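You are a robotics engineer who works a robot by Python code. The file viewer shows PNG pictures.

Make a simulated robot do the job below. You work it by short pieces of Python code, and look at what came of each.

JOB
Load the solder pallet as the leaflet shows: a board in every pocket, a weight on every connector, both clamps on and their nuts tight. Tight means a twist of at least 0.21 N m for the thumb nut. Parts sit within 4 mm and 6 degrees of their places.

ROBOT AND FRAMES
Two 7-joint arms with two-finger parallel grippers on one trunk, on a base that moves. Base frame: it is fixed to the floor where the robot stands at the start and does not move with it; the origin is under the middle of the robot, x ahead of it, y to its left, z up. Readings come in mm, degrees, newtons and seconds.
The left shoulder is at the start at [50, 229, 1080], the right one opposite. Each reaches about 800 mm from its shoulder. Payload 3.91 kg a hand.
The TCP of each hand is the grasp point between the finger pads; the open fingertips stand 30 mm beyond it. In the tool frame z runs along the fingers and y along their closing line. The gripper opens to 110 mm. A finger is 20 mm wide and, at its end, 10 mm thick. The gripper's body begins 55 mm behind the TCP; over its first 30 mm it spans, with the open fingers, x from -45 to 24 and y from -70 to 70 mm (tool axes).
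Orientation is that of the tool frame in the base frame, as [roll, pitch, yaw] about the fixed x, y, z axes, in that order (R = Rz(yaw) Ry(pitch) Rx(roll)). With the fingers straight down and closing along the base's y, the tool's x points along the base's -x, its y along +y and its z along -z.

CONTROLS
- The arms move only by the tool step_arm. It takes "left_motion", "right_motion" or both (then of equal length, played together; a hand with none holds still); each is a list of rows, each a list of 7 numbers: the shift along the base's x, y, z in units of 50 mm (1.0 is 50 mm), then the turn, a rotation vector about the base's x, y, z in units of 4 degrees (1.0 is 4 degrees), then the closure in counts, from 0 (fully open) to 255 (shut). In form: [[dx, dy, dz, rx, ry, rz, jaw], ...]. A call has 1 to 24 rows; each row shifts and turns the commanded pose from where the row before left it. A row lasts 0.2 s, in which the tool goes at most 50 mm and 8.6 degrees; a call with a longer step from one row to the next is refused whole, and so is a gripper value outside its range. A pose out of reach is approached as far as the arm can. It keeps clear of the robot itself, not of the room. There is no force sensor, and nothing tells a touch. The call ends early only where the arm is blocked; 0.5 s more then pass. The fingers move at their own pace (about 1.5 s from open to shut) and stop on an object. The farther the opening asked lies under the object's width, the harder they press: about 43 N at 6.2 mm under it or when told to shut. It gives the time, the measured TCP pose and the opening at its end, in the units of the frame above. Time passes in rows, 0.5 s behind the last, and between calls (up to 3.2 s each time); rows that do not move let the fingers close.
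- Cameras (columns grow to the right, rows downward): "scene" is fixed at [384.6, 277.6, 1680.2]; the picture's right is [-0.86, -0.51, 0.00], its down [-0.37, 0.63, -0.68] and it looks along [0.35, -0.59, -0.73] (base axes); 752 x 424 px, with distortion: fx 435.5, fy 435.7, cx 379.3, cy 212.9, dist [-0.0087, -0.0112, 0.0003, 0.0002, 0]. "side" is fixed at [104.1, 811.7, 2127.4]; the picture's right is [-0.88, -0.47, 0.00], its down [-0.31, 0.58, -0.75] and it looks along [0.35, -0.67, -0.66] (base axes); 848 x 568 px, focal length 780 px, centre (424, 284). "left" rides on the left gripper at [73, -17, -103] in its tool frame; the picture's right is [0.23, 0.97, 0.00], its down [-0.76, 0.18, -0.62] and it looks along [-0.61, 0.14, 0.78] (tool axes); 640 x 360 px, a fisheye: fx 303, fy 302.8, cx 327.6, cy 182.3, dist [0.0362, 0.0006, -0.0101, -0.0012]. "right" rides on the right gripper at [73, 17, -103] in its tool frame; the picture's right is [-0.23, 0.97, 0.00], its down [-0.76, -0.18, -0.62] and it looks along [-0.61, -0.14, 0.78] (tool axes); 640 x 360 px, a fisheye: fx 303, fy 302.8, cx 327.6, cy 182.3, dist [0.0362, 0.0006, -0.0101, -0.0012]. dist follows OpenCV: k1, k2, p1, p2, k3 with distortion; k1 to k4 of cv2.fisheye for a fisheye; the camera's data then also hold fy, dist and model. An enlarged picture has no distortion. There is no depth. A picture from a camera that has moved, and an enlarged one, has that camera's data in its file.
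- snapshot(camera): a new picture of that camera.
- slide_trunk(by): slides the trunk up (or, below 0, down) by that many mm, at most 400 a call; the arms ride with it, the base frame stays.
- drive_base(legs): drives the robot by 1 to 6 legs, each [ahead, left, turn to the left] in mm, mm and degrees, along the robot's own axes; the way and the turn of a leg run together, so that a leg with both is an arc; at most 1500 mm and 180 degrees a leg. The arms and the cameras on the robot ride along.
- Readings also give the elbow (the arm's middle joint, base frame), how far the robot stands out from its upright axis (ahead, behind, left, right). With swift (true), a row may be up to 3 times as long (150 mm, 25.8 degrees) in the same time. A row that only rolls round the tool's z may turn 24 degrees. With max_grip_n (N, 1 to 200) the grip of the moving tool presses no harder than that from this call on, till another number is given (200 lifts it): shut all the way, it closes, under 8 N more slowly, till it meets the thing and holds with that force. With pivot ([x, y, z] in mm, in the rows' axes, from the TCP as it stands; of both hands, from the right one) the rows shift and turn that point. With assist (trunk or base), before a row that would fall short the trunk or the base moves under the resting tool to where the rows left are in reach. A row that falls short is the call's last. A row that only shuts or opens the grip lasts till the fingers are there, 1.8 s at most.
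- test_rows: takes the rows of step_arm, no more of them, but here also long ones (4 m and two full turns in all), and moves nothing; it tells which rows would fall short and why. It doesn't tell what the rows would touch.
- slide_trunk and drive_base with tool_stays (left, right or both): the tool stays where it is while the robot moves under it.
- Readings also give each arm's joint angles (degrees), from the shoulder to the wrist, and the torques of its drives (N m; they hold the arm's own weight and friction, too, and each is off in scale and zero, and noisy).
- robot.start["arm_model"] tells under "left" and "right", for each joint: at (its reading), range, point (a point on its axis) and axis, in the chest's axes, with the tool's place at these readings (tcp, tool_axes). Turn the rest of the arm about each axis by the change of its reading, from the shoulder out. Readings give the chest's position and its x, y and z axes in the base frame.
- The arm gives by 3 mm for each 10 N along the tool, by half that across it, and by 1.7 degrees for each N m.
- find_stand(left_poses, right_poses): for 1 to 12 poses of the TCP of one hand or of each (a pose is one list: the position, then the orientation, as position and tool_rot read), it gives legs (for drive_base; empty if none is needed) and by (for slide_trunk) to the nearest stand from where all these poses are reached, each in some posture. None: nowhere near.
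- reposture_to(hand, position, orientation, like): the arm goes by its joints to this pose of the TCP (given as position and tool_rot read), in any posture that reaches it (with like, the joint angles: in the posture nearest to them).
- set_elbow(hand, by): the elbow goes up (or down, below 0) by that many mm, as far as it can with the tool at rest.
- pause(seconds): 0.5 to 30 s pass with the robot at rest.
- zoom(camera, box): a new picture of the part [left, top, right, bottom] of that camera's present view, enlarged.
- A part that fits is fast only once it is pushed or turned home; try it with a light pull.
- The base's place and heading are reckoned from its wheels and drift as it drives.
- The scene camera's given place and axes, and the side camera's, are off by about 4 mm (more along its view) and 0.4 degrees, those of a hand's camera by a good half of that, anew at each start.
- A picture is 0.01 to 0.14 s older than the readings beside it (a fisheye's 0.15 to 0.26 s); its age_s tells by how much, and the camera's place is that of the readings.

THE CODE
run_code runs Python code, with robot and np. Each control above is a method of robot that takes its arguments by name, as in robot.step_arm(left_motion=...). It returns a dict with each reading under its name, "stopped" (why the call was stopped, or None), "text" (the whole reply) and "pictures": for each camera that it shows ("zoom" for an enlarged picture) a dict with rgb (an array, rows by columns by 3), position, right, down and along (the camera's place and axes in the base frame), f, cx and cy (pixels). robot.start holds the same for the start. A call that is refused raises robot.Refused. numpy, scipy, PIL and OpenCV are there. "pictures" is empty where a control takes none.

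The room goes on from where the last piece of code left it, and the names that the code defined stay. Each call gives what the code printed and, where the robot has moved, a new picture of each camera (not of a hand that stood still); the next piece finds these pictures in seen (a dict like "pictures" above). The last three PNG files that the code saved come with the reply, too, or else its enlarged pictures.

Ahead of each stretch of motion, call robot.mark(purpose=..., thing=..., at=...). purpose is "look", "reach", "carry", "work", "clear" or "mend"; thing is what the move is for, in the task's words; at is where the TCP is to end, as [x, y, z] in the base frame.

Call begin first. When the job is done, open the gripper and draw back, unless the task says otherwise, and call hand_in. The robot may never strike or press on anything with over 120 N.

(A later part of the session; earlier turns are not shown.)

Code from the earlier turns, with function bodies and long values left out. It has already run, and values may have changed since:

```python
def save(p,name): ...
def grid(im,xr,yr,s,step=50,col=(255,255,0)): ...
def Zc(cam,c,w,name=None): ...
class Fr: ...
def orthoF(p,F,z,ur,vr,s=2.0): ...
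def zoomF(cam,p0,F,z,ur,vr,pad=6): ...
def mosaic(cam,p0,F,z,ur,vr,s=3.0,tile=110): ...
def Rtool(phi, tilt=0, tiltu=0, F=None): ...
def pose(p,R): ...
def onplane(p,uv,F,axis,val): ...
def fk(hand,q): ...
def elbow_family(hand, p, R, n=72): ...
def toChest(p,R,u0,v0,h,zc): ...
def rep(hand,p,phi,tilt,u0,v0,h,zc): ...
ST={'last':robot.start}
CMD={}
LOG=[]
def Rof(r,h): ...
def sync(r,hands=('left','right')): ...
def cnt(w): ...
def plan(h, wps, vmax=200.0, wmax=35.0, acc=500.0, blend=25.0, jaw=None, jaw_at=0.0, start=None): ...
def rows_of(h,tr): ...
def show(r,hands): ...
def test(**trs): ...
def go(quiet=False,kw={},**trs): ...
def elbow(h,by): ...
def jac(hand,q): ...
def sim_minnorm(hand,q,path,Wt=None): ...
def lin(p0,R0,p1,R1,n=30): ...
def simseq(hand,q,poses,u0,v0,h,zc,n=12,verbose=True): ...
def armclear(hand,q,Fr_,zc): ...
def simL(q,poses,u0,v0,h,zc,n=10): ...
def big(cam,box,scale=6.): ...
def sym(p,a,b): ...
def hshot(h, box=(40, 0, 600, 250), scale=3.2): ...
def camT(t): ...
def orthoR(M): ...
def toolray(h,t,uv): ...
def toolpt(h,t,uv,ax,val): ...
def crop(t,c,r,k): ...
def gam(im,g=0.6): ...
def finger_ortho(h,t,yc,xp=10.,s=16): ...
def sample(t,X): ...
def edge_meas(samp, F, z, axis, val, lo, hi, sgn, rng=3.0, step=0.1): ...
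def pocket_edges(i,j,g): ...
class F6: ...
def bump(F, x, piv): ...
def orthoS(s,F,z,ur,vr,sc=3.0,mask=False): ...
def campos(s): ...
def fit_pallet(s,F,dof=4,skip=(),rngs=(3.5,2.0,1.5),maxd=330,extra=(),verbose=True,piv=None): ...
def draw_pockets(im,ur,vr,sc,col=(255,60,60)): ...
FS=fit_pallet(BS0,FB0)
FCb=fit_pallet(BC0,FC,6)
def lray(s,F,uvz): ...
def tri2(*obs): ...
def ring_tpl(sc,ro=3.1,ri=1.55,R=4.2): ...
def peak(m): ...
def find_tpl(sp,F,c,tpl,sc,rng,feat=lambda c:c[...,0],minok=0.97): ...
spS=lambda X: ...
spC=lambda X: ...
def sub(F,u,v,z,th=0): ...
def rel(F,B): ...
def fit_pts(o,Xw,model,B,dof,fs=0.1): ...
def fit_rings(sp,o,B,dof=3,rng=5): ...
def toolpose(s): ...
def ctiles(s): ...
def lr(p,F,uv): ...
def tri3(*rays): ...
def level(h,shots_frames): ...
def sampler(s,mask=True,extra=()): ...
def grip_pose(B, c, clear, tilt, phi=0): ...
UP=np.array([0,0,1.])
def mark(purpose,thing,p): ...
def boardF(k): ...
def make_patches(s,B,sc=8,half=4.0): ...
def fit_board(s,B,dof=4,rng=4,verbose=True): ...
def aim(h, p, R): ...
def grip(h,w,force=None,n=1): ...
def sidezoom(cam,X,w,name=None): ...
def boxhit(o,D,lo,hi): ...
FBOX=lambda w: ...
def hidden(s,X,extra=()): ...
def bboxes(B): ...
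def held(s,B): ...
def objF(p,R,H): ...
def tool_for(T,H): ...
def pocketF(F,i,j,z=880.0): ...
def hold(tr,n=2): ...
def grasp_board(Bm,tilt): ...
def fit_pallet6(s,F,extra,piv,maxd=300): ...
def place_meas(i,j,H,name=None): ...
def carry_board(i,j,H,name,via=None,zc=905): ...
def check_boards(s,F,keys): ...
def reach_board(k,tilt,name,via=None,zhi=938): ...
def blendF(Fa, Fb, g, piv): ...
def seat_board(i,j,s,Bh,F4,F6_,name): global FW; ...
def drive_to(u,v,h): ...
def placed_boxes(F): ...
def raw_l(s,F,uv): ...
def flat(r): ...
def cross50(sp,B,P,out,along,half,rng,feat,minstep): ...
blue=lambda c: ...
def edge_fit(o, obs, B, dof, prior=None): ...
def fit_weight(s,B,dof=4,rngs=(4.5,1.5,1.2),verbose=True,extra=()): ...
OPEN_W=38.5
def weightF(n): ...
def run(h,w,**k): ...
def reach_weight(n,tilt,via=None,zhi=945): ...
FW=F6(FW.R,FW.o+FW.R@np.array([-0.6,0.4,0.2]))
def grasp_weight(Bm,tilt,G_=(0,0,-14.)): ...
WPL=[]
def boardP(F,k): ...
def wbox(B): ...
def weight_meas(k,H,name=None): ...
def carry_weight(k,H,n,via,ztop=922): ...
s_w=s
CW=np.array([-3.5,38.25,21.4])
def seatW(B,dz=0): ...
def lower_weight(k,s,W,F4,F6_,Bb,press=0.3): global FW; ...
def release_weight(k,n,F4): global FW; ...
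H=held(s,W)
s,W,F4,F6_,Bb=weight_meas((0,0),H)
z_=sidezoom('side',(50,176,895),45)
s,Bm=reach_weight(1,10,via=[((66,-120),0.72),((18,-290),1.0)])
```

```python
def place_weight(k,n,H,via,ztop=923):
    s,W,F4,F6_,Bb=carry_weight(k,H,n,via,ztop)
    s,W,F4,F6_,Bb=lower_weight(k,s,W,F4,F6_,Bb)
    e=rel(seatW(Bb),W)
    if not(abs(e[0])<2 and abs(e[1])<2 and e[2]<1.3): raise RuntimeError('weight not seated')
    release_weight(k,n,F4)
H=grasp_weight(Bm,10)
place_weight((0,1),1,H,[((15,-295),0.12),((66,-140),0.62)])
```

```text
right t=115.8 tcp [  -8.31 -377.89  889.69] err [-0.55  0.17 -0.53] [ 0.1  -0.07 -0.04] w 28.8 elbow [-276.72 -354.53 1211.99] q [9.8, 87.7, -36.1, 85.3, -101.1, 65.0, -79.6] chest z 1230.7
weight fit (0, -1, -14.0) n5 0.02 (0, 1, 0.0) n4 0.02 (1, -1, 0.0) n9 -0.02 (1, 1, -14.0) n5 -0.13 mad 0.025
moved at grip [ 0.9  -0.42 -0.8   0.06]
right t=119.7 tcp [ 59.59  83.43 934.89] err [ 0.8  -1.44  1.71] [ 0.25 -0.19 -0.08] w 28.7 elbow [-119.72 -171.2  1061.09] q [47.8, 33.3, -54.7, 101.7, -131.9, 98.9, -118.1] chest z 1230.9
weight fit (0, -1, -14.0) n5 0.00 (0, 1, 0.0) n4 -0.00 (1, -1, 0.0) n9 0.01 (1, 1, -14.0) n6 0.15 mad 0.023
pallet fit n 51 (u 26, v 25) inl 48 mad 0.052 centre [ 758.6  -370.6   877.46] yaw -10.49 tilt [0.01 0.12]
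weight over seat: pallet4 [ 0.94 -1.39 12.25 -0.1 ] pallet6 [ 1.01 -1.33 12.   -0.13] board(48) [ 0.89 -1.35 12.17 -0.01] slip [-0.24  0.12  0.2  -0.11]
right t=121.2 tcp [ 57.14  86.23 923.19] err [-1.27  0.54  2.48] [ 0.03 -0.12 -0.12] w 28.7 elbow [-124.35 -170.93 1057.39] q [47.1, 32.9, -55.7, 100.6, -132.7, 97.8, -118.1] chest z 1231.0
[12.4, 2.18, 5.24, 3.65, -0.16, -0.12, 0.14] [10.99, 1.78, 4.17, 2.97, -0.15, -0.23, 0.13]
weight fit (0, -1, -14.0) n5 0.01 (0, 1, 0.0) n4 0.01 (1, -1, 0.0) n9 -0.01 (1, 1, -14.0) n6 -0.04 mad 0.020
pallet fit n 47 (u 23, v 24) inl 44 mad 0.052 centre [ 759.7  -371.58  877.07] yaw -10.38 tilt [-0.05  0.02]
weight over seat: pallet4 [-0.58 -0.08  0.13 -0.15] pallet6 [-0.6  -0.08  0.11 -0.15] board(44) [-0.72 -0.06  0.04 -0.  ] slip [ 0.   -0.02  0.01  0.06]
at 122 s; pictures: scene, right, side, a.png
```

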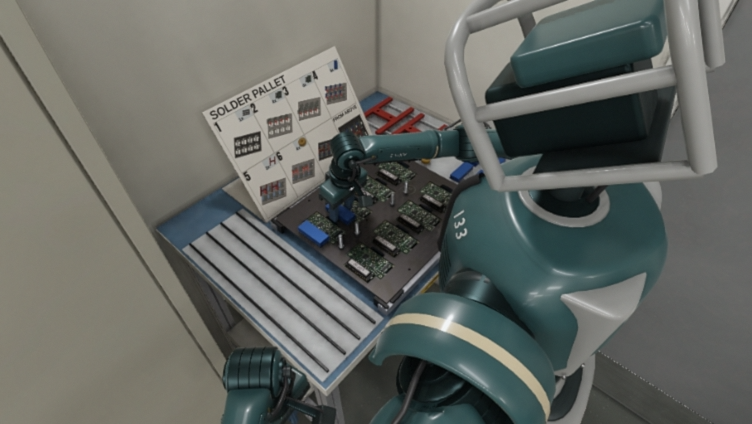

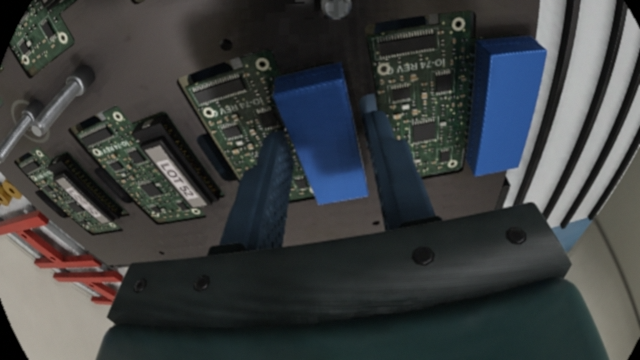

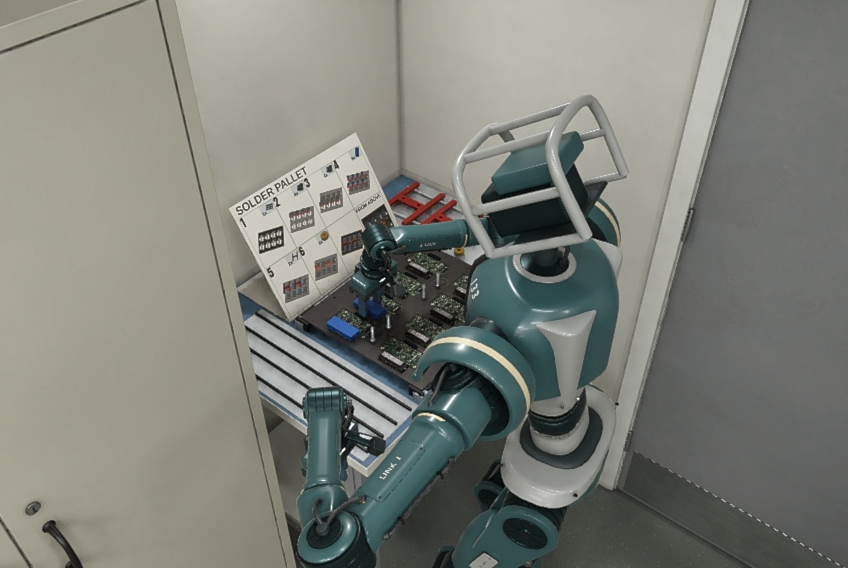

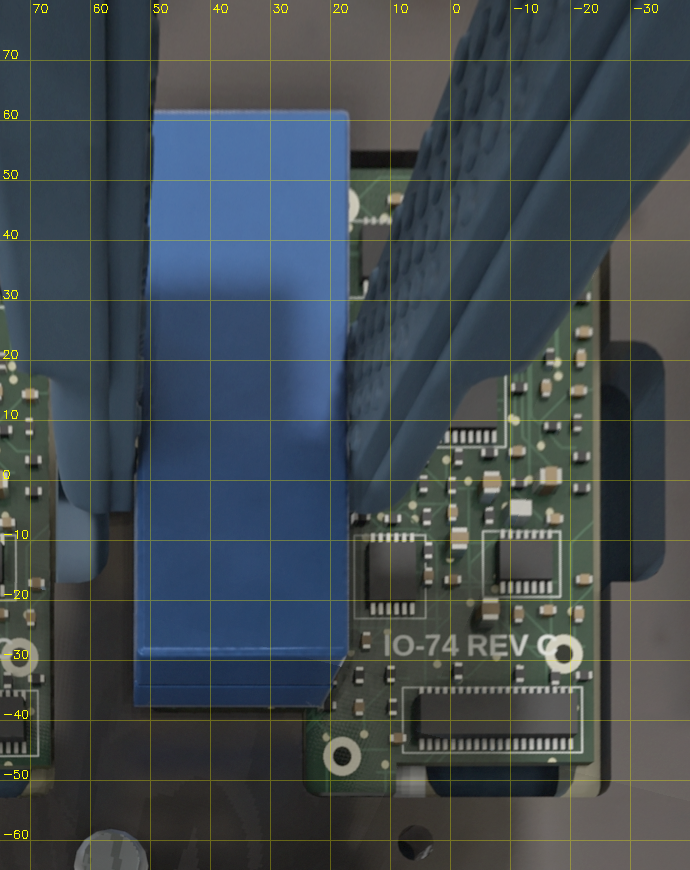

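```python
def pick_weight(n,tilt,via):
    s,Bm=reach_weight(n,tilt,via=via)
    e=rel(weightF(n),Bm)
    if np.abs(e[:3]).max()>3.5 or abs(e[3])>2: raise RuntimeError('weight not where expected')
    return grasp_weight(Bm,tilt)
H=pick_weight(2,10,[((62,-150),0.68)])
place_weight((0,2),2,H,[((62,-160),0.6)])
```

```text
right t=125.3 tcp [ -58.5  -265.46  910.99] err [ 0.82 -1.29 -1.19] [-0.2  -0.1  -0.07] w 38.5 elbow [-275.75 -354.79 1261.69] q [-4.0, 97.5, -28.7, 113.6, -106.2, 63.0, -51.2] chest z 1231.5
weight fit (0, -1, -14.0) n5 0.04 (0, 1, 0.0) n5 0.07 (1, -1, 0.0) n16 -0.03 (1, 1, -14.0) n16 -0.04 mad 0.042
found [-0.87 -1.7   1.03  0.05]
right t=127.3 tcp [ -60.79 -264.05  891.89] err [ 0.24 -0.75  0.68] [ 0.16  0.23 -0.14] w 29.0 elbow [-279.57 -356.71 1242.09] q [-4.9, 93.6, -28.5, 112.0, -109.0, 63.8, -51.5] chest z 1231.4
weight fit (0, -1, -14.0) n5 0.01 (0, 1, 0.0) n4 0.02 (1, -1, 0.0) n9 -0.03 (1, 1, -14.0) n6 -0.08 mad 0.030
moved at grip [ 0.55 -0.58 -1.47  0.15]
right t=131.2 tcp [ 59.22  -6.39 933.99] err [-0.26 -0.06  0.14] [ 0.02  0.15 -0.33] w 28.9 elbow [-163.15 -231.98 1063.39] q [39.0, 44.7, -43.7, 106.4, -129.6, 97.6, -127.5] chest z 1230.9
weight fit (0, -1, -14.0) n5 -0.01 (0, 1, 0.0) n4 -0.03 (1, -1, 0.0) n9 0.01 (1, 1, -14.0) n6 0.33 mad 0.040
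pallet fit n 49 (u 28, v 21) inl 45 mad 0.061 centre [ 759.41 -371.85  879.19] yaw -10.34 tilt [-0.01  0.01]
weight over seat: pallet4 [-0.08 -0.17 10.52 -0.35] pallet6 [-0.08 -0.16 10.52 -0.35] board(47) [-0.19 -0.16 10.56 -0.23] slip [-0.3   0.18  0.29 -0.1 ]
right t=132.5 tcp [ 58.99  -5.72 923.09] err [-0.68  0.62  0.09] [ 0.03  0.26 -0.16] w 28.9 elbow [-166.06 -229.97 1054.29] q [37.6, 44.1, -43.4, 105.8, -130.9, 96.6, -128.5] chest z 1230.4
[10.79, 4.01, 4.88, 3.03, -0.24, -0.28, 0.15] [11.1, 3.91, 4.96, 3.25, -0.14, -0.15, 0.11]
weight fit (0, -1, -14.0) n5 -0.01 (0, 1, 0.0) n4 -0.03 (1, -1, 0.0) n9 0.01 (1, 1, -14.0) n6 0.17 mad 0.035
pallet fit n 49 (u 30, v 19) inl 47 mad 0.063 centre [ 759.71 -372.53  878.76] yaw -10.35 tilt [-0.07 -0.02]
weight over seat: pallet4 [-0.27  0.54  0.15  0.17] pallet6 [-0.32  0.51  0.19  0.18] board(45) [-0.45  0.57  0.19  0.3 ] slip [ 0.   -0.01  0.02  0.07]
at 133 s; pictures: scene, right, side, a.png
```

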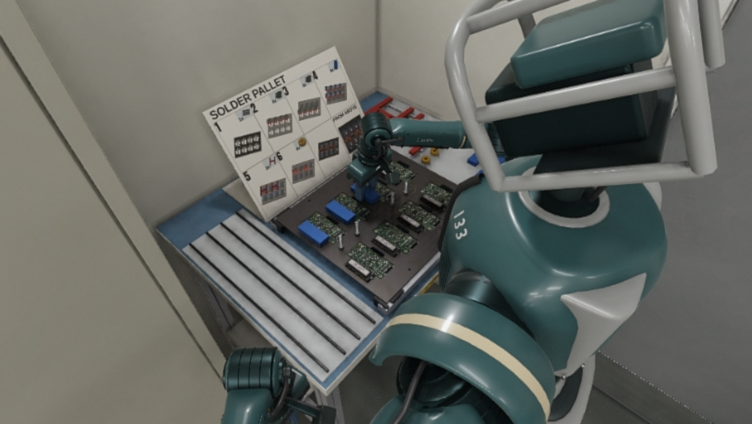

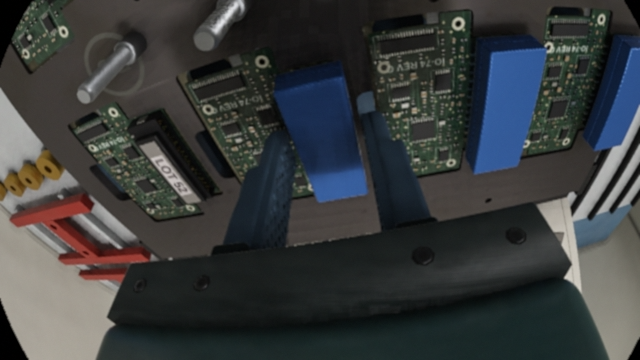

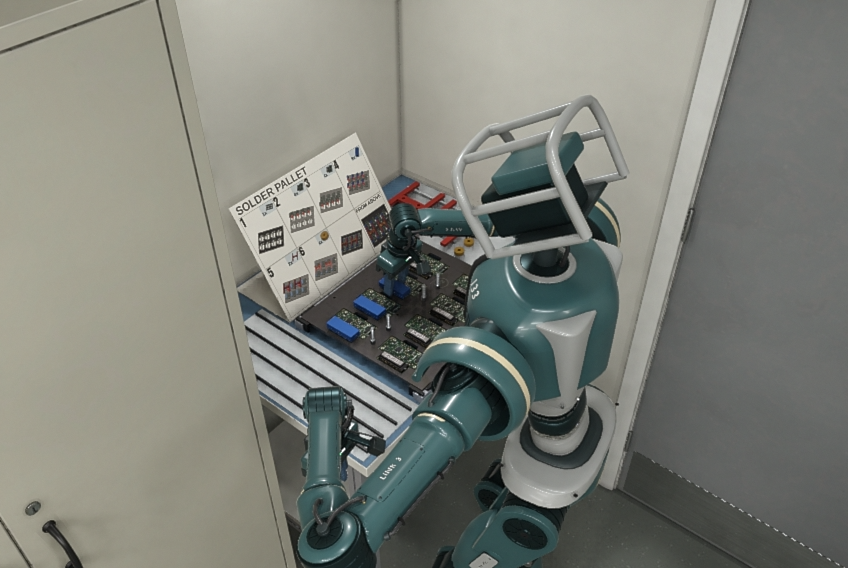

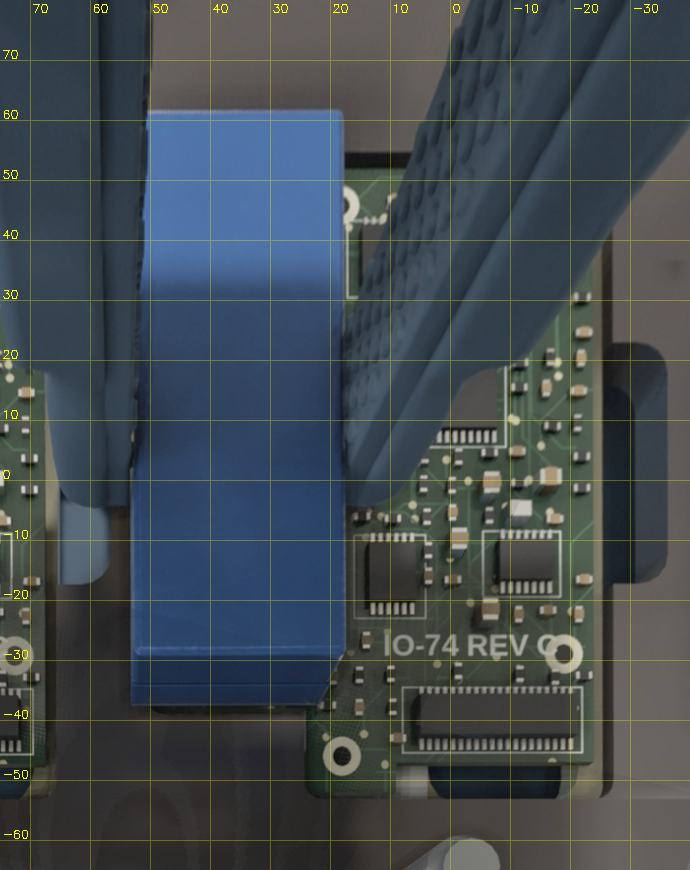

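```python
H=pick_weight(3,10,[((58,-140),0.45),((-30,-300),1.0)])
place_weight((0,3),3,H,[((-30,-300),0.12),((55,-170),0.72)])
```

```text
right t=137.0 tcp [ -61.24 -352.87  913.09] err [-1.92 -1.25  0.91] [-0.3  -0.   -0.08] w 38.8 elbow [-277.43 -344.74 1307.09] q [-4.4, 106.1, -38.2, 101.8, -92.4, 49.0, -68.6] chest z 1231.9
weight fit (0, -1, -14.0) n5 -0.01 (0, 1, 0.0) n5 -0.01 (1, -1, 0.0) n16 0.02 (1, 1, -14.0) n16 0.00 mad 0.033
found [-1.69  0.05 -1.66 -0.01]
right t=138.9 tcp [ -59.15 -349.85  886.99] err [ 0.12  0.09 -1.52] [ 0.19  0.   -0.12] w 28.8 elbow [-276.95 -352.89 1280.99] q [-6.2, 101.2, -36.4, 99.6, -96.1, 49.6, -67.7] chest z 1231.9
weight fit (0, -1, -14.0) n5 0.01 (0, 1, 0.0) n4 0.02 (1, -1, 0.0) n9 -0.02 (1, 1, -14.0) n5 -0.11 mad 0.022
moved at grip [ 1.1  -0.33  2.1   0.04]
right t=142.6 tcp [ 56.44 -98.65 930.99] err [-1.29  2.11  0.71] [ 0.18 -0.42 -0.23] w 28.8 elbow [-210.19 -286.08 1083.59] q [28.1, 56.7, -32.2, 107.1, -124.7, 90.9, -138.1] chest z 1230.0
weight fit (0, -1, -14.0) n5 0.00 (0, 1, 0.0) n4 0.01 (1, -1, 0.0) n9 0.01 (1, 1, -14.0) n5 0.01 mad 0.016
pallet fit n 34 (u 20, v 14) inl 32 mad 0.058 centre [ 759.87 -372.75  878.95] yaw -10.54 tilt [-0.02 -0.08]
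weight over seat: pallet4 [-0.04  0.65 10.57 -0.19] pallet6 [-0.03  0.58 10.48 -0.17] board(48) [-0.28  0.63 10.65 -0.07] slip [-0.14  0.05  0.1  -0.03]
right t=143.9 tcp [  56.72 -100.73  920.39] err [-1.24  0.43  0.97] [ 0.01 -0.32 -0.36] w 28.8 elbow [-210.85 -284.68 1076.39] q [27.8, 56.4, -32.9, 106.0, -125.3, 90.1, -138.5] chest z 1230.1
[9.43, 7.34, 5.41, 3.25, -0.11, -0.2, 0.15] [9.26, 6.16, 4.91, 2.92, -0.02, -0.06, 0.12]
weight fit (0, -1, -14.0) n5 0.01 (0, 1, 0.0) n4 -0.00 (1, -1, 0.0) n9 -0.00 (1, 1, -14.0) n5 -0.01 mad 0.021
pallet fit n 30 (u 18, v 12) inl 28 mad 0.055 centre [ 759.72 -372.05  878.31] yaw -10.47 tilt [-0.08 -0.09]
weight over seat: pallet4 [ 0.24 -0.57  0.34 -0.22] pallet6 [ 0.2  -0.65  0.3  -0.19] board(41) [ 0.07 -0.64  0.24 -0.05] slip [-0.    0.01  0.04  0.04]
at 145 s; pictures: scene, right, side, a.png
```

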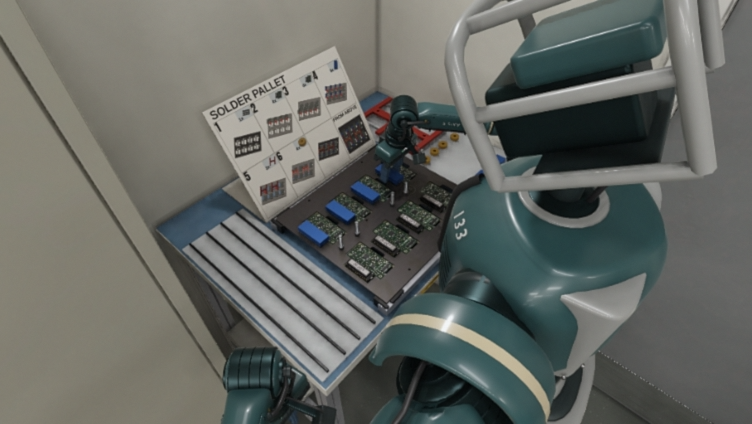

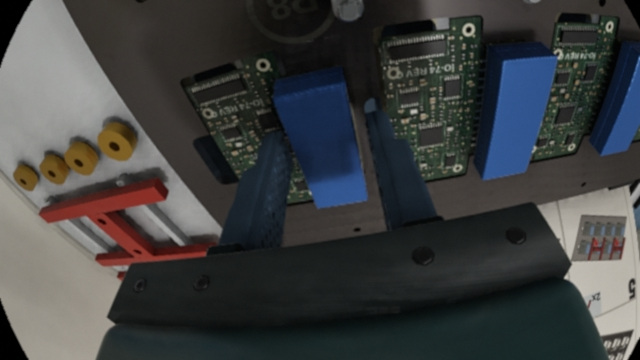

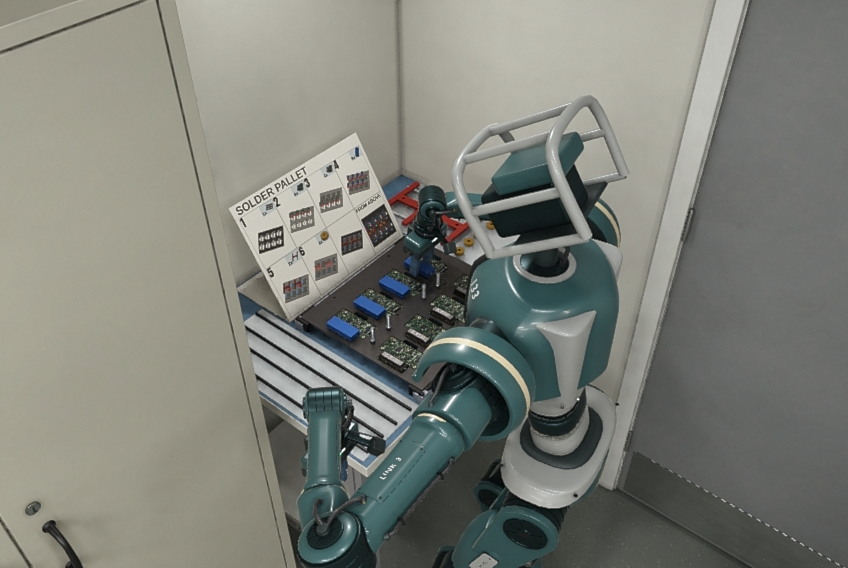

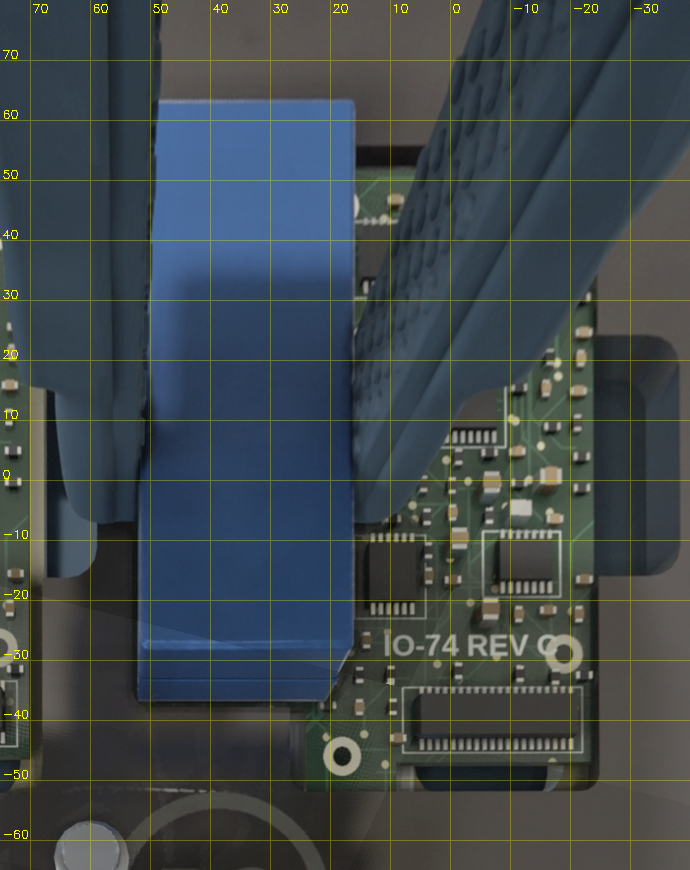

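```python
def pick_weight(n,tilt,via):
    s,Bm=reach_weight(n,tilt,via=via)
    e=rel(weightF(n),Bm)
    if np.abs(e[:3]).max()>3.5 or abs(e[3])>2: raise RuntimeError('weight not where expected')
    return grasp_weight(blendF(weightF(n),Bm,0.6,[0,0,0]),tilt)
def test_poses(h,ps):
    return robot.test_rows(**{h+'_motion':rows_of(h,[(p,R,100.) for p,R in ps])})['text']
ps=[]
for n_,k in ((4,(1,0)),(7,(1,1)),(6,(1,2))):
    p,R=grip_pose(weightF(n_),[0,0,-14],3,6);p2,R2=grip_pose(seatW(boardP(FW,k)),[0,0,-14],3,6)
    ps+=[(p+UP*50,R),(p,R),(p+UP*55,R),(p2+UP*22,R2),(p2,R2),(p2+UP*22,R2)]
print(test_poses('right',ps))
H=pick_weight(4,6,[((45,-165),0.35)])
place_weight((1,0),4,H,[((-92,-120),0.55)])
```

```text
every row is in reach
right t=148.2 tcp [-114.7  -267.77  911.79] err [-2.51 -1.51  0.01] [-0.1   0.   -0.17] w 38.4 elbow [-278.91 -338.06 1335.49] q [-3.9, 111.4, -43.0, 121.3, -101.4, 43.2, -48.8] chest z 1232.4
weight fit (0, -1, -14.0) n5 -0.02 (0, 1, 0.0) n5 -0.03 (1, -1, 0.0) n16 0.03 (1, 1, -14.0) n16 0.02 mad 0.030
found [-1.12 -0.3  -0.51  0.08]
right t=150.1 tcp [-114.03 -265.31  888.79] err [-1.66  0.27 -0.69] [-0.27  0.   -0.25] w 28.7 elbow [-276.32 -347.75 1309.59] q [-5.8, 106.7, -42.1, 119.3, -106.0, 44.4, -46.9] chest z 1232.4
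weight fit (0, -1, -14.0) n5 -0.00 (0, 1, 0.0) n4 -0.00 (1, -1, 0.0) n9 0.00 (1, 1, -14.0) n5 -0.02 mad 0.017
moved at grip [ 0.64 -0.39  0.75 -0.01]
right t=155.7 tcp [-87.76 174.46 931.09] err [-0.87 -0.84 -0.14] [ 0.2  -0.5   0.05] w 28.7 elbow [ -72.44 -125.71 1114.39] q [65.6, 25.9, -87.7, 117.4, -120.1, 93.6, -79.6] chest z 1231.2
weight fit (0, -1, -14.0) n5 0.01 (0, 1, 0.0) n4 -0.01 (1, -1, 0.0) n9 0.00 (1, 1, -14.0) n5 0.01 mad 0.018
pallet fit n 24 (u 12, v 12) inl 23 mad 0.020 centre [ 759.74 -371.64  878.82] yaw -10.50 tilt [-0.07  0.1 ]
weight over seat: pallet4 [-0.47 -0.46 10.86  0.03] pallet6 [-0.42 -0.53 10.5   0.02] board(44) [-0.41 -0.43 10.81  0.13] slip [-0.23  0.11  0.28 -0.01]
right t=157.0 tcp [-88.33 175.88 920.89] err [-1.88  0.32  0.77] [ 0.04 -0.35  0.05] w 28.7 elbow [ -76.12 -120.08 1109.99] q [64.8, 25.6, -88.5, 116.1, -120.8, 92.7, -80.1] chest z 1231.2
[11.52, 0.27, 5.29, 2.92, -0.14, -0.03, 0.13] [11.67, 0.5, 5.29, 2.59, -0.12, 0.01, 0.11]
weight fit (0, -1, -14.0) n5 -0.00 (0, 1, 0.0) n4 -0.02 (1, -1, 0.0) n9 0.01 (1, 1, -14.0) n5 -0.00 mad 0.018
pallet fit n 26 (u 13, v 13) inl 24 mad 0.017 centre [ 760.16 -371.66  878.03] yaw -10.33 tilt [-0.11  0.04]
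weight over seat: pallet4 [-0.04 -0.09  0.5  -0.02] pallet6 [-0.02 -0.22  0.25 -0.02] board(41) [-0.02 -0.11  0.35  0.14] slip [0.02 0.   0.   0.01]
at 158 s; pictures: scene, right, side, a.png
```

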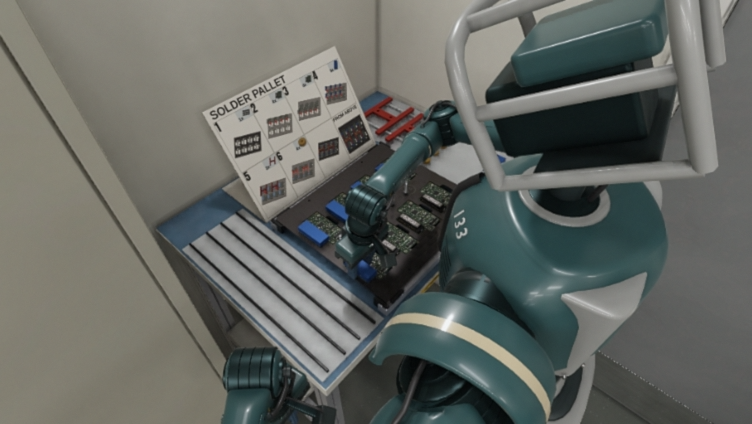

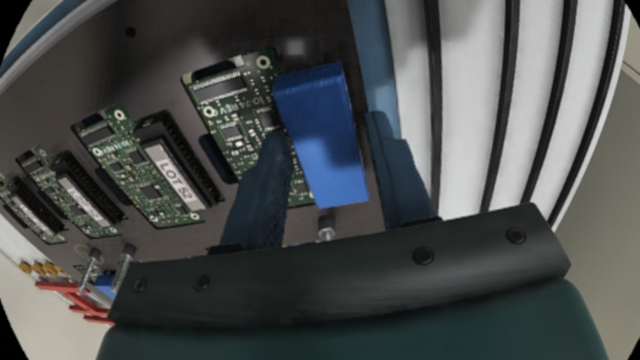

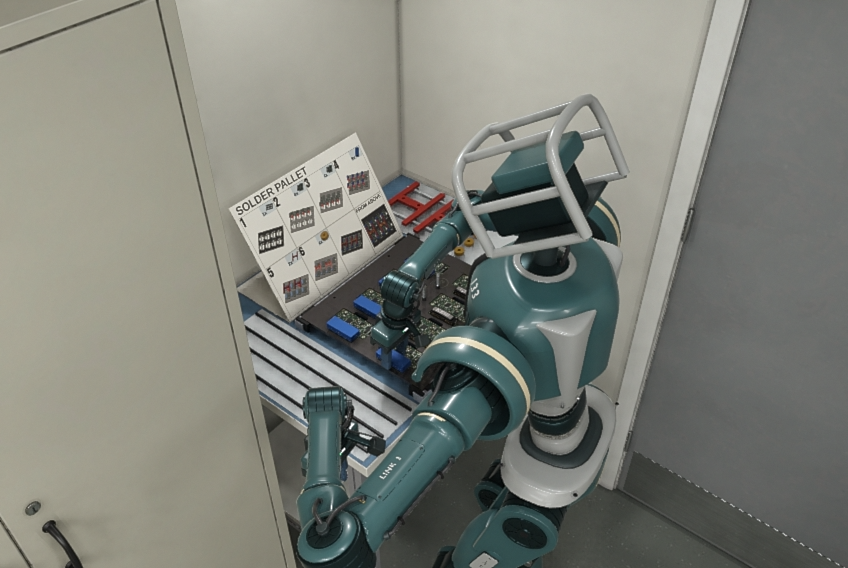

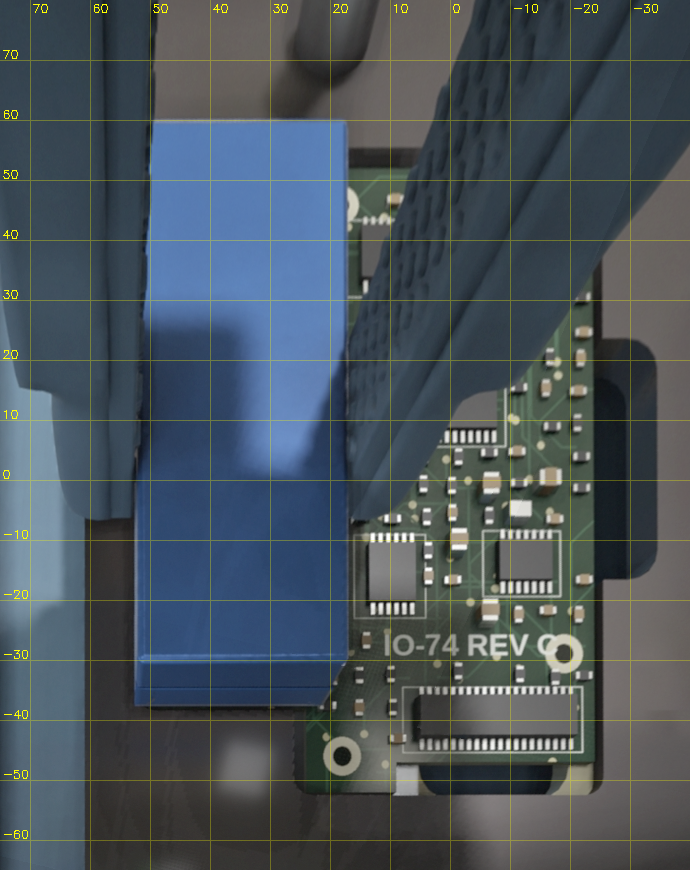

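```python
H=pick_weight(5,7,[((-90,-100),0.62),((-106,-290),1.0)])
place_weight((1,1),5,H,[((-106,-295),0.1),((-88,-110),0.6)])
```

```text
right t=161.5 tcp [-114.8  -351.25  912.09] err [-2.59  1.95  0.2 ] [-0.1  -0.2  -0.17] w 38.8 elbow [-355.83 -360.7  1276.49] q [53.8, 106.9, -89.6, 108.9, -99.8, 55.9, -72.5] chest z 1231.4
weight fit (0, -1, -14.0) n5 0.01 (0, 1, 0.0) n5 -0.00 (1, -1, 0.0) n16 -0.01 (1, 1, -14.0) n16 -0.01 mad 0.014
found [ 1.15 -0.51 -0.35 -0.04]
right t=163.5 tcp [-113.85 -353.11  889.59] err [-1.34  0.78 -0.1 ] [ 0.13  0.06 -0.31] w 28.5 elbow [-344.44 -362.38 1269.69] q [52.3, 104.3, -91.7, 106.4, -100.4, 52.7, -71.9] chest z 1231.4
weight fit (0, -1, -14.0) n5 -0.01 (0, 1, 0.0) n4 0.02 (1, -1, 0.0) n9 -0.01 (1, 1, -14.0) n6 -0.02 mad 0.022
moved at grip [-0.39 -0.5  -0.18  0.11]
right t=167.2 tcp [-86.92  85.71 931.79] err [-1.37  1.37 -0.48] [ 0.09 -0.26  0.04] w 28.5 elbow [-110.76 -212.76 1119.29] q [60.6, 43.6, -83.4, 128.5, -122.2, 92.6, -87.0] chest z 1230.8
weight fit (0, -1, -14.0) n5 0.00 (0, 1, 0.0) n4 0.01 (1, -1, 0.0) n9 -0.00 (1, 1, -14.0) n6 -0.02 mad 0.021
pallet fit n 28 (u 17, v 11) inl 27 mad 0.020 centre [ 760.3  -373.97  879.35] yaw -10.49 tilt [0.03 0.12]
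weight over seat: pallet4 [-1.05  1.74 10.33  0.11] pallet6 [-0.96  1.83 10.11  0.08] board(48) [-1.13  1.85 10.34  0.25] slip [-0.16  0.11  0.16 -0.05]
right t=168.5 tcp [-85.56  83.32 921.89] err [-0.81  0.08  0.24] [ 0.15 -0.45  0.16] w 28.5 elbow [-116.41 -217.45 1112.89] q [59.6, 44.2, -84.1, 127.7, -123.5, 91.2, -87.8] chest z 1230.8
[10.32, 2.18, 5.0, 2.99, -0.07, -0.06, 0.16] [9.47, 2.18, 4.46, 2.7, -0.16, 0.03, 0.09]
weight fit (0, -1, -14.0) n5 -0.02 (0, 1, 0.0) n4 -0.02 (1, -1, 0.0) n9 0.03 (1, 1, -14.0) n6 0.18 mad 0.033
pallet fit n 31 (u 16, v 15) inl 29 mad 0.021 centre [ 759.72 -371.61  878.69] yaw -10.47 tilt [-0.09 -0.01]
weight over seat: pallet4 [ 0.85 -1.49  0.16 -0.01] pallet6 [ 0.82 -1.51  0.15 -0.  ] board(43) [ 0.7  -1.29  0.19  0.27] slip [ 0.05  0.02 -0.03  0.02]
at 169 s; pictures: scene, right, side, a.png
```

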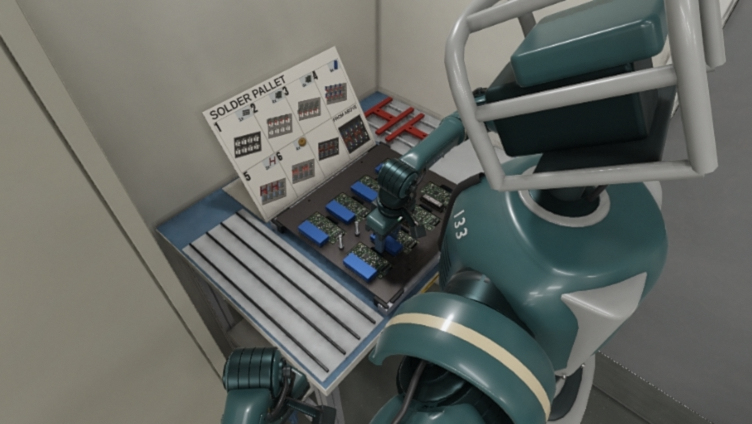

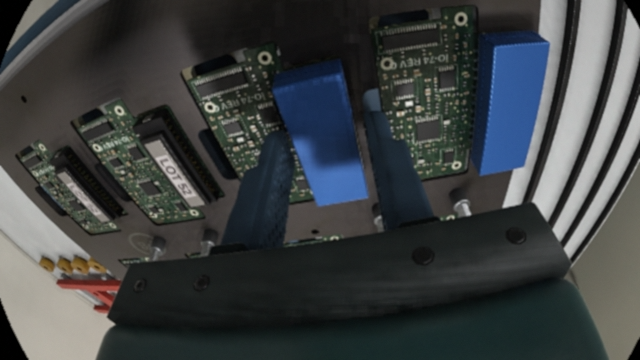

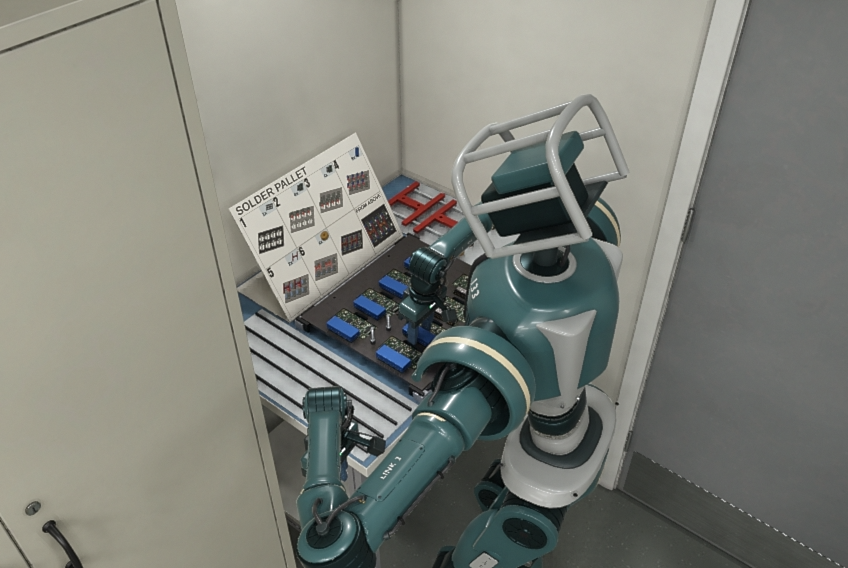

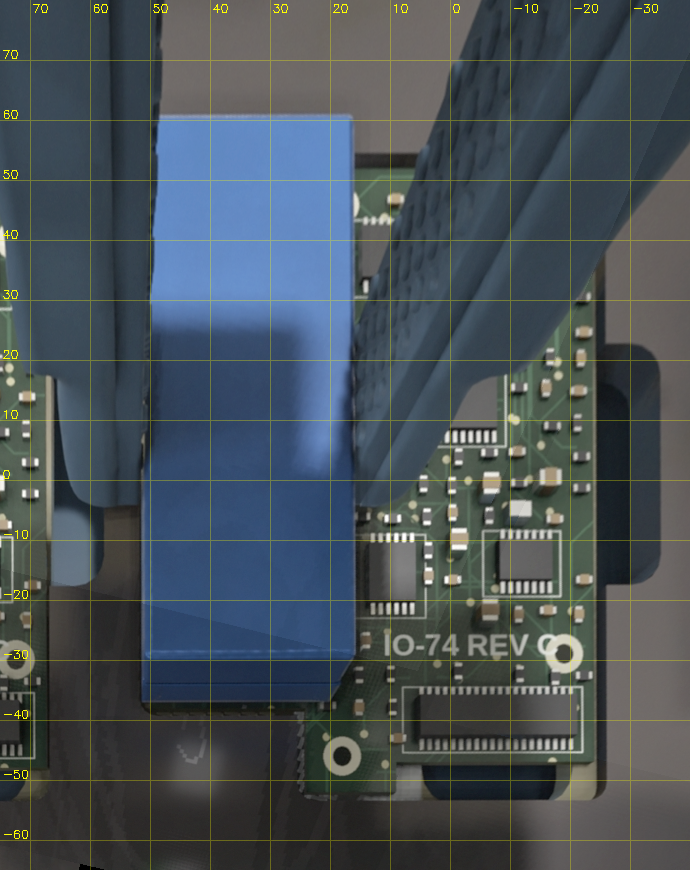

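```python
def lower_weight(k,s,W,F4,F6_,Bb,press=0.4):
    Tm=blendF(seatW(boardP(F4,k)),seatW(Bb),0.5,[0,0,0]);T0=seatW(boardP(FW,k));T=blendF(T0,Tm,0.15,[0,0,0]);T.o[2]=0.6*Tm.o[2]+0.4*T0.o[2]-press
    if np.abs(rel(T0,Tm)[:2]).max()>3: raise RuntimeError('pallet not where expected')
    H=held(s,W);p,R=aim('right',*tool_for(T,H))
    go(right=hold(plan('right',[(p+UP*6.5,R),(p,R)],vmax=22,acc=80,blend=1.5)))
    return weight_meas(k,H,'a.png')
ps=[]
for n_,k in ((6,(1,2)),(7,(1,3))):
    p,R=grip_pose(weightF(n_),[0,0,-14],3,5);p2,R2=grip_pose(seatW(boardP(FW,k)),[0,0,-14],3,5)
    ps+=[(p+UP*50,R),(p,R),(p+UP*55,R),(p2+UP*22,R2),(p2,R2),(p2+UP*22,R2)]
print(test_poses('right',ps))
H=pick_weight(6,3,[((-85,-120),0.6)])
place_weight((1,2),6,H,[((-88,-140),0.5)])
```

```text
every row is in reach
right t=172.4 tcp [-173.03 -261.98  911.39] err [-1.76  1.63  0.01] [ 0.03 -0.2  -0.06] w 38.6 elbow [-376.2  -354.81 1297.39] q [49.1, 112.7, -91.7, 129.2, -108.7, 51.0, -63.4] chest z 1230.6
weight fit (0, -1, -14.0) n5 -0.02 (0, 1, 0.0) n5 -0.03 (1, -1, 0.0) n16 0.01 (1, 1, -14.0) n16 -0.00 mad 0.024
found [ 0.48 -0.59 -1.08  0.15]
right t=174.5 tcp [-170.95 -263.33  888.39] err [ 0.64  0.62 -0.34] [-0.23  0.23 -0.13] w 28.7 elbow [-358.35 -361.19 1286.29] q [47.8, 109.0, -93.9, 126.8, -112.3, 49.0, -60.4] chest z 1230.6
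weight fit (0, -1, -14.0) n5 0.01 (0, 1, 0.0) n4 0.01 (1, -1, 0.0) n9 -0.02 (1, 1, -14.0) n5 -0.09 mad 0.026
moved at grip [ 0.33 -0.47  0.57 -0.04]
right t=178.0 tcp [-84.53  -8.12 931.29] err [-0.9  -0.43  0.28] [-0.12 -0.16 -0.26] w 28.7 elbow [-175.52 -294.37 1146.99] q [55.1, 63.4, -77.2, 132.3, -117.3, 86.2, -101.3] chest z 1230.9
weight fit (0, -1, -14.0) n5 -0.02 (0, 1, 0.0) n4 -0.07 (1, -1, 0.0) n9 0.04 (1, 1, -14.0) n5 0.32 mad 0.040
pallet fit n 32 (u 18, v 14) inl 30 mad 0.021 centre [ 759.64 -371.19  878.39] yaw -10.48 tilt [-0.05  0.05]
weight over seat: pallet4 [ 0.11 -0.76 11.29 -0.32] pallet6 [ 0.08 -0.66 11.28 -0.34] board(42) [-0.   -0.51 11.52 -0.21] slip [-0.24  0.12  0.32 -0.01]
right t=179.4 tcp [-84.69  -7.23 920.79] err [-1.26  0.47  1.15] [-0.2  -0.17  0.07] w 28.7 elbow [-175.88 -294.63 1144.79] q [54.1, 63.0, -77.9, 131.3, -118.7, 85.0, -102.1] chest z 1231.0
weight fit (0, -1, -14.0) n5 -0.03 (0, 1, 0.0) n4 -0.02 (1, -1, 0.0) n9 0.01 (1, 1, -14.0) n5 -0.01 mad 0.038
pallet fit n 32 (u 18, v 14) inl 30 mad 0.020 centre [ 759.43 -370.85  877.75] yaw -10.42 tilt [-0.09 -0.05]
weight over seat: pallet4 [ 0.53 -0.88  0.48  0.17] pallet6 [ 0.49 -0.96  0.48  0.2 ] board(41) [ 0.44 -0.77  0.47  0.38] slip [-0.03 -0.02 -0.01  0.06]
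at 180 s; pictures: scene, right, side, a.png
```

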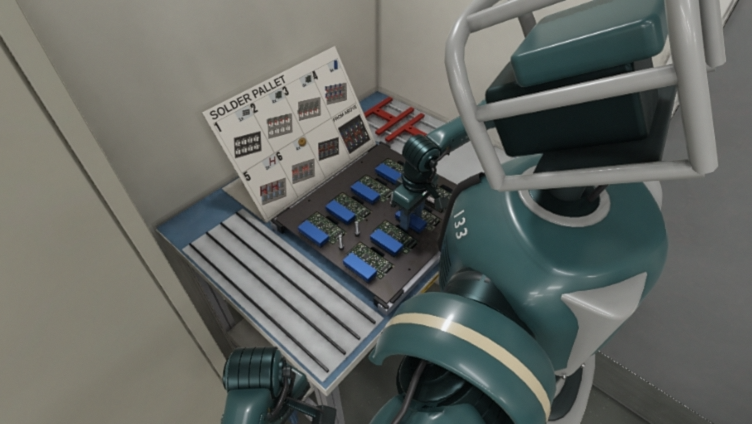

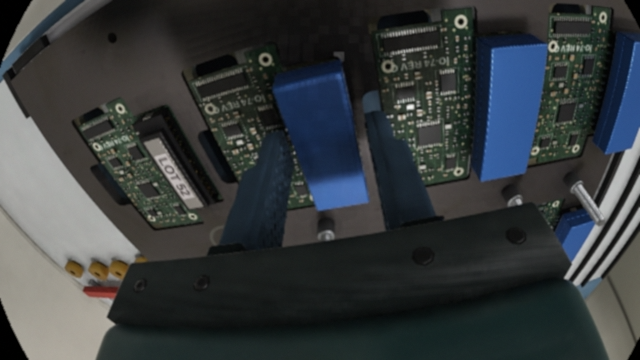

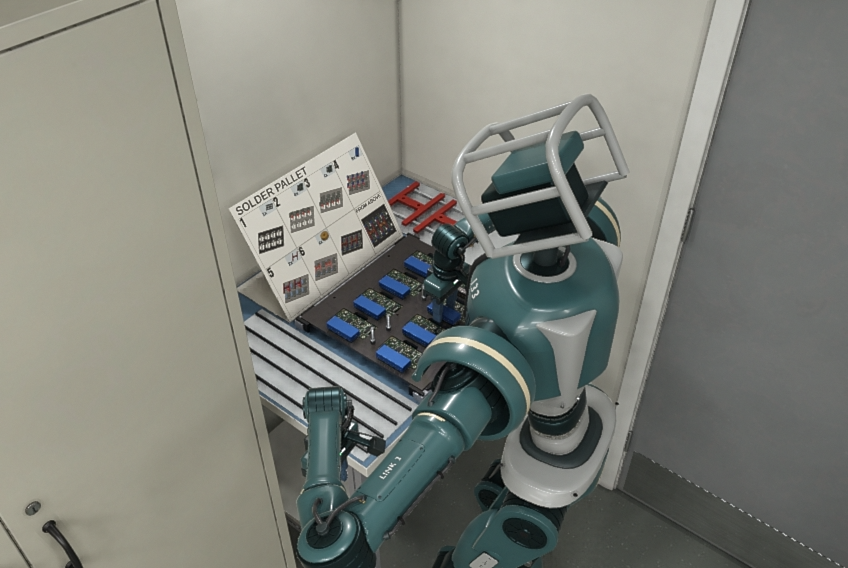

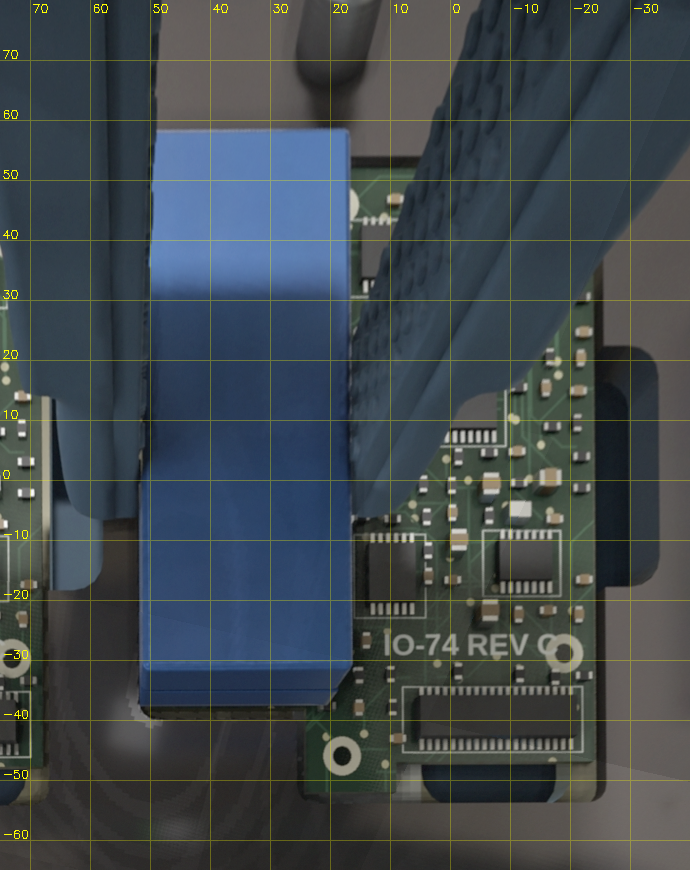

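```python
H=pick_weight(7,8,[((-90,-150),0.55),((-145,-310),1.0)])
place_weight((1,3),7,H,[((-145,-315),0.12),((-90,-170),0.7)])
```

```text
right t=183.8 tcp [-168.41 -377.74  912.89] err [-2.75  0.33  0.89] [-0.08 -0.12 -0.11] w 38.7 elbow [-392.94 -353.17 1306.09] q [49.7, 116.2, -93.7, 112.9, -99.8, 46.1, -87.1] chest z 1231.2
weight fit (0, -1, -14.0) n5 -0.04 (0, 1, 0.0) n5 -0.06 (1, -1, 0.0) n16 0.04 (1, 1, -14.0) n16 0.05 mad 0.042
found [ 0.71  0.76 -1.34  0.05]
right t=185.9 tcp [-167.21 -378.74  888.69] err [-2.07 -0.33 -0.51] [-0.14 -0.2  -0.22] w 28.7 elbow [-376.29 -354.69 1297.29] q [48.7, 112.7, -96.4, 110.7, -102.4, 42.8, -84.3] chest z 1231.2
weight fit (0, -1, -14.0) n5 0.00 (0, 1, 0.0) n4 -0.01 (1, -1, 0.0) n8 0.01 (1, 1, -14.0) n5 0.01 mad 0.013
moved at grip [ 1.09 -0.34  1.    0.01]
right t=189.4 tcp [-89.4  -98.68 929.99] err [-1.26  0.26 -1.21] [ 0.04 -0.26 -0.22] w 28.7 elbow [-261.45 -348.86 1200.59] q [46.6, 84.4, -73.1, 136.2, -120.1, 71.5, -113.2] chest z 1230.8
weight fit (0, -1, -14.0) n5 -0.02 (0, 1, 0.0) n4 -0.02 (1, -1, 0.0) n9 0.01 (1, 1, -14.0) n5 0.05 mad 0.020
pallet fit n 21 (u 14, v 7) inl 19 mad 0.044 centre [ 760.91 -372.48  879.28] yaw -10.53 tilt [ 0.05 -0.06]
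weight over seat: pallet4 [-1.3   0.71 10.37 -0.18] pallet6 [-1.25  0.6  10.29 -0.17] board(44) [-1.4   0.54 10.23 -0.04] slip [-0.15  0.09  0.17 -0.01]
right t=190.7 tcp [-88.5  -99.13 921.29] err [-0.71 -0.01  0.72] [ 0.06 -0.35  0.05] w 28.7 elbow [-258.77 -346.84 1198.29] q [45.6, 83.7, -73.9, 135.0, -121.5, 70.3, -113.6] chest z 1230.9
weight fit (0, -1, -14.0) n5 -0.01 (0, 1, 0.0) n4 -0.02 (1, -1, 0.0) n9 0.01 (1, 1, -14.0) n5 0.06 mad 0.025
pallet fit n 18 (u 11, v 7) inl 18 mad 0.011 centre [ 759.56 -371.82  878.49] yaw -10.37 tilt [-0.08 -0.1 ]
weight over seat: pallet4 [0.2  0.36 0.3  0.2 ] pallet6 [0.23 0.26 0.15 0.25] board(43) [0.11 0.23 0.03 0.39] slip [ 0.04 -0.01 -0.03 -0.03]
at 191 s; pictures: scene, right, side, a.png
```

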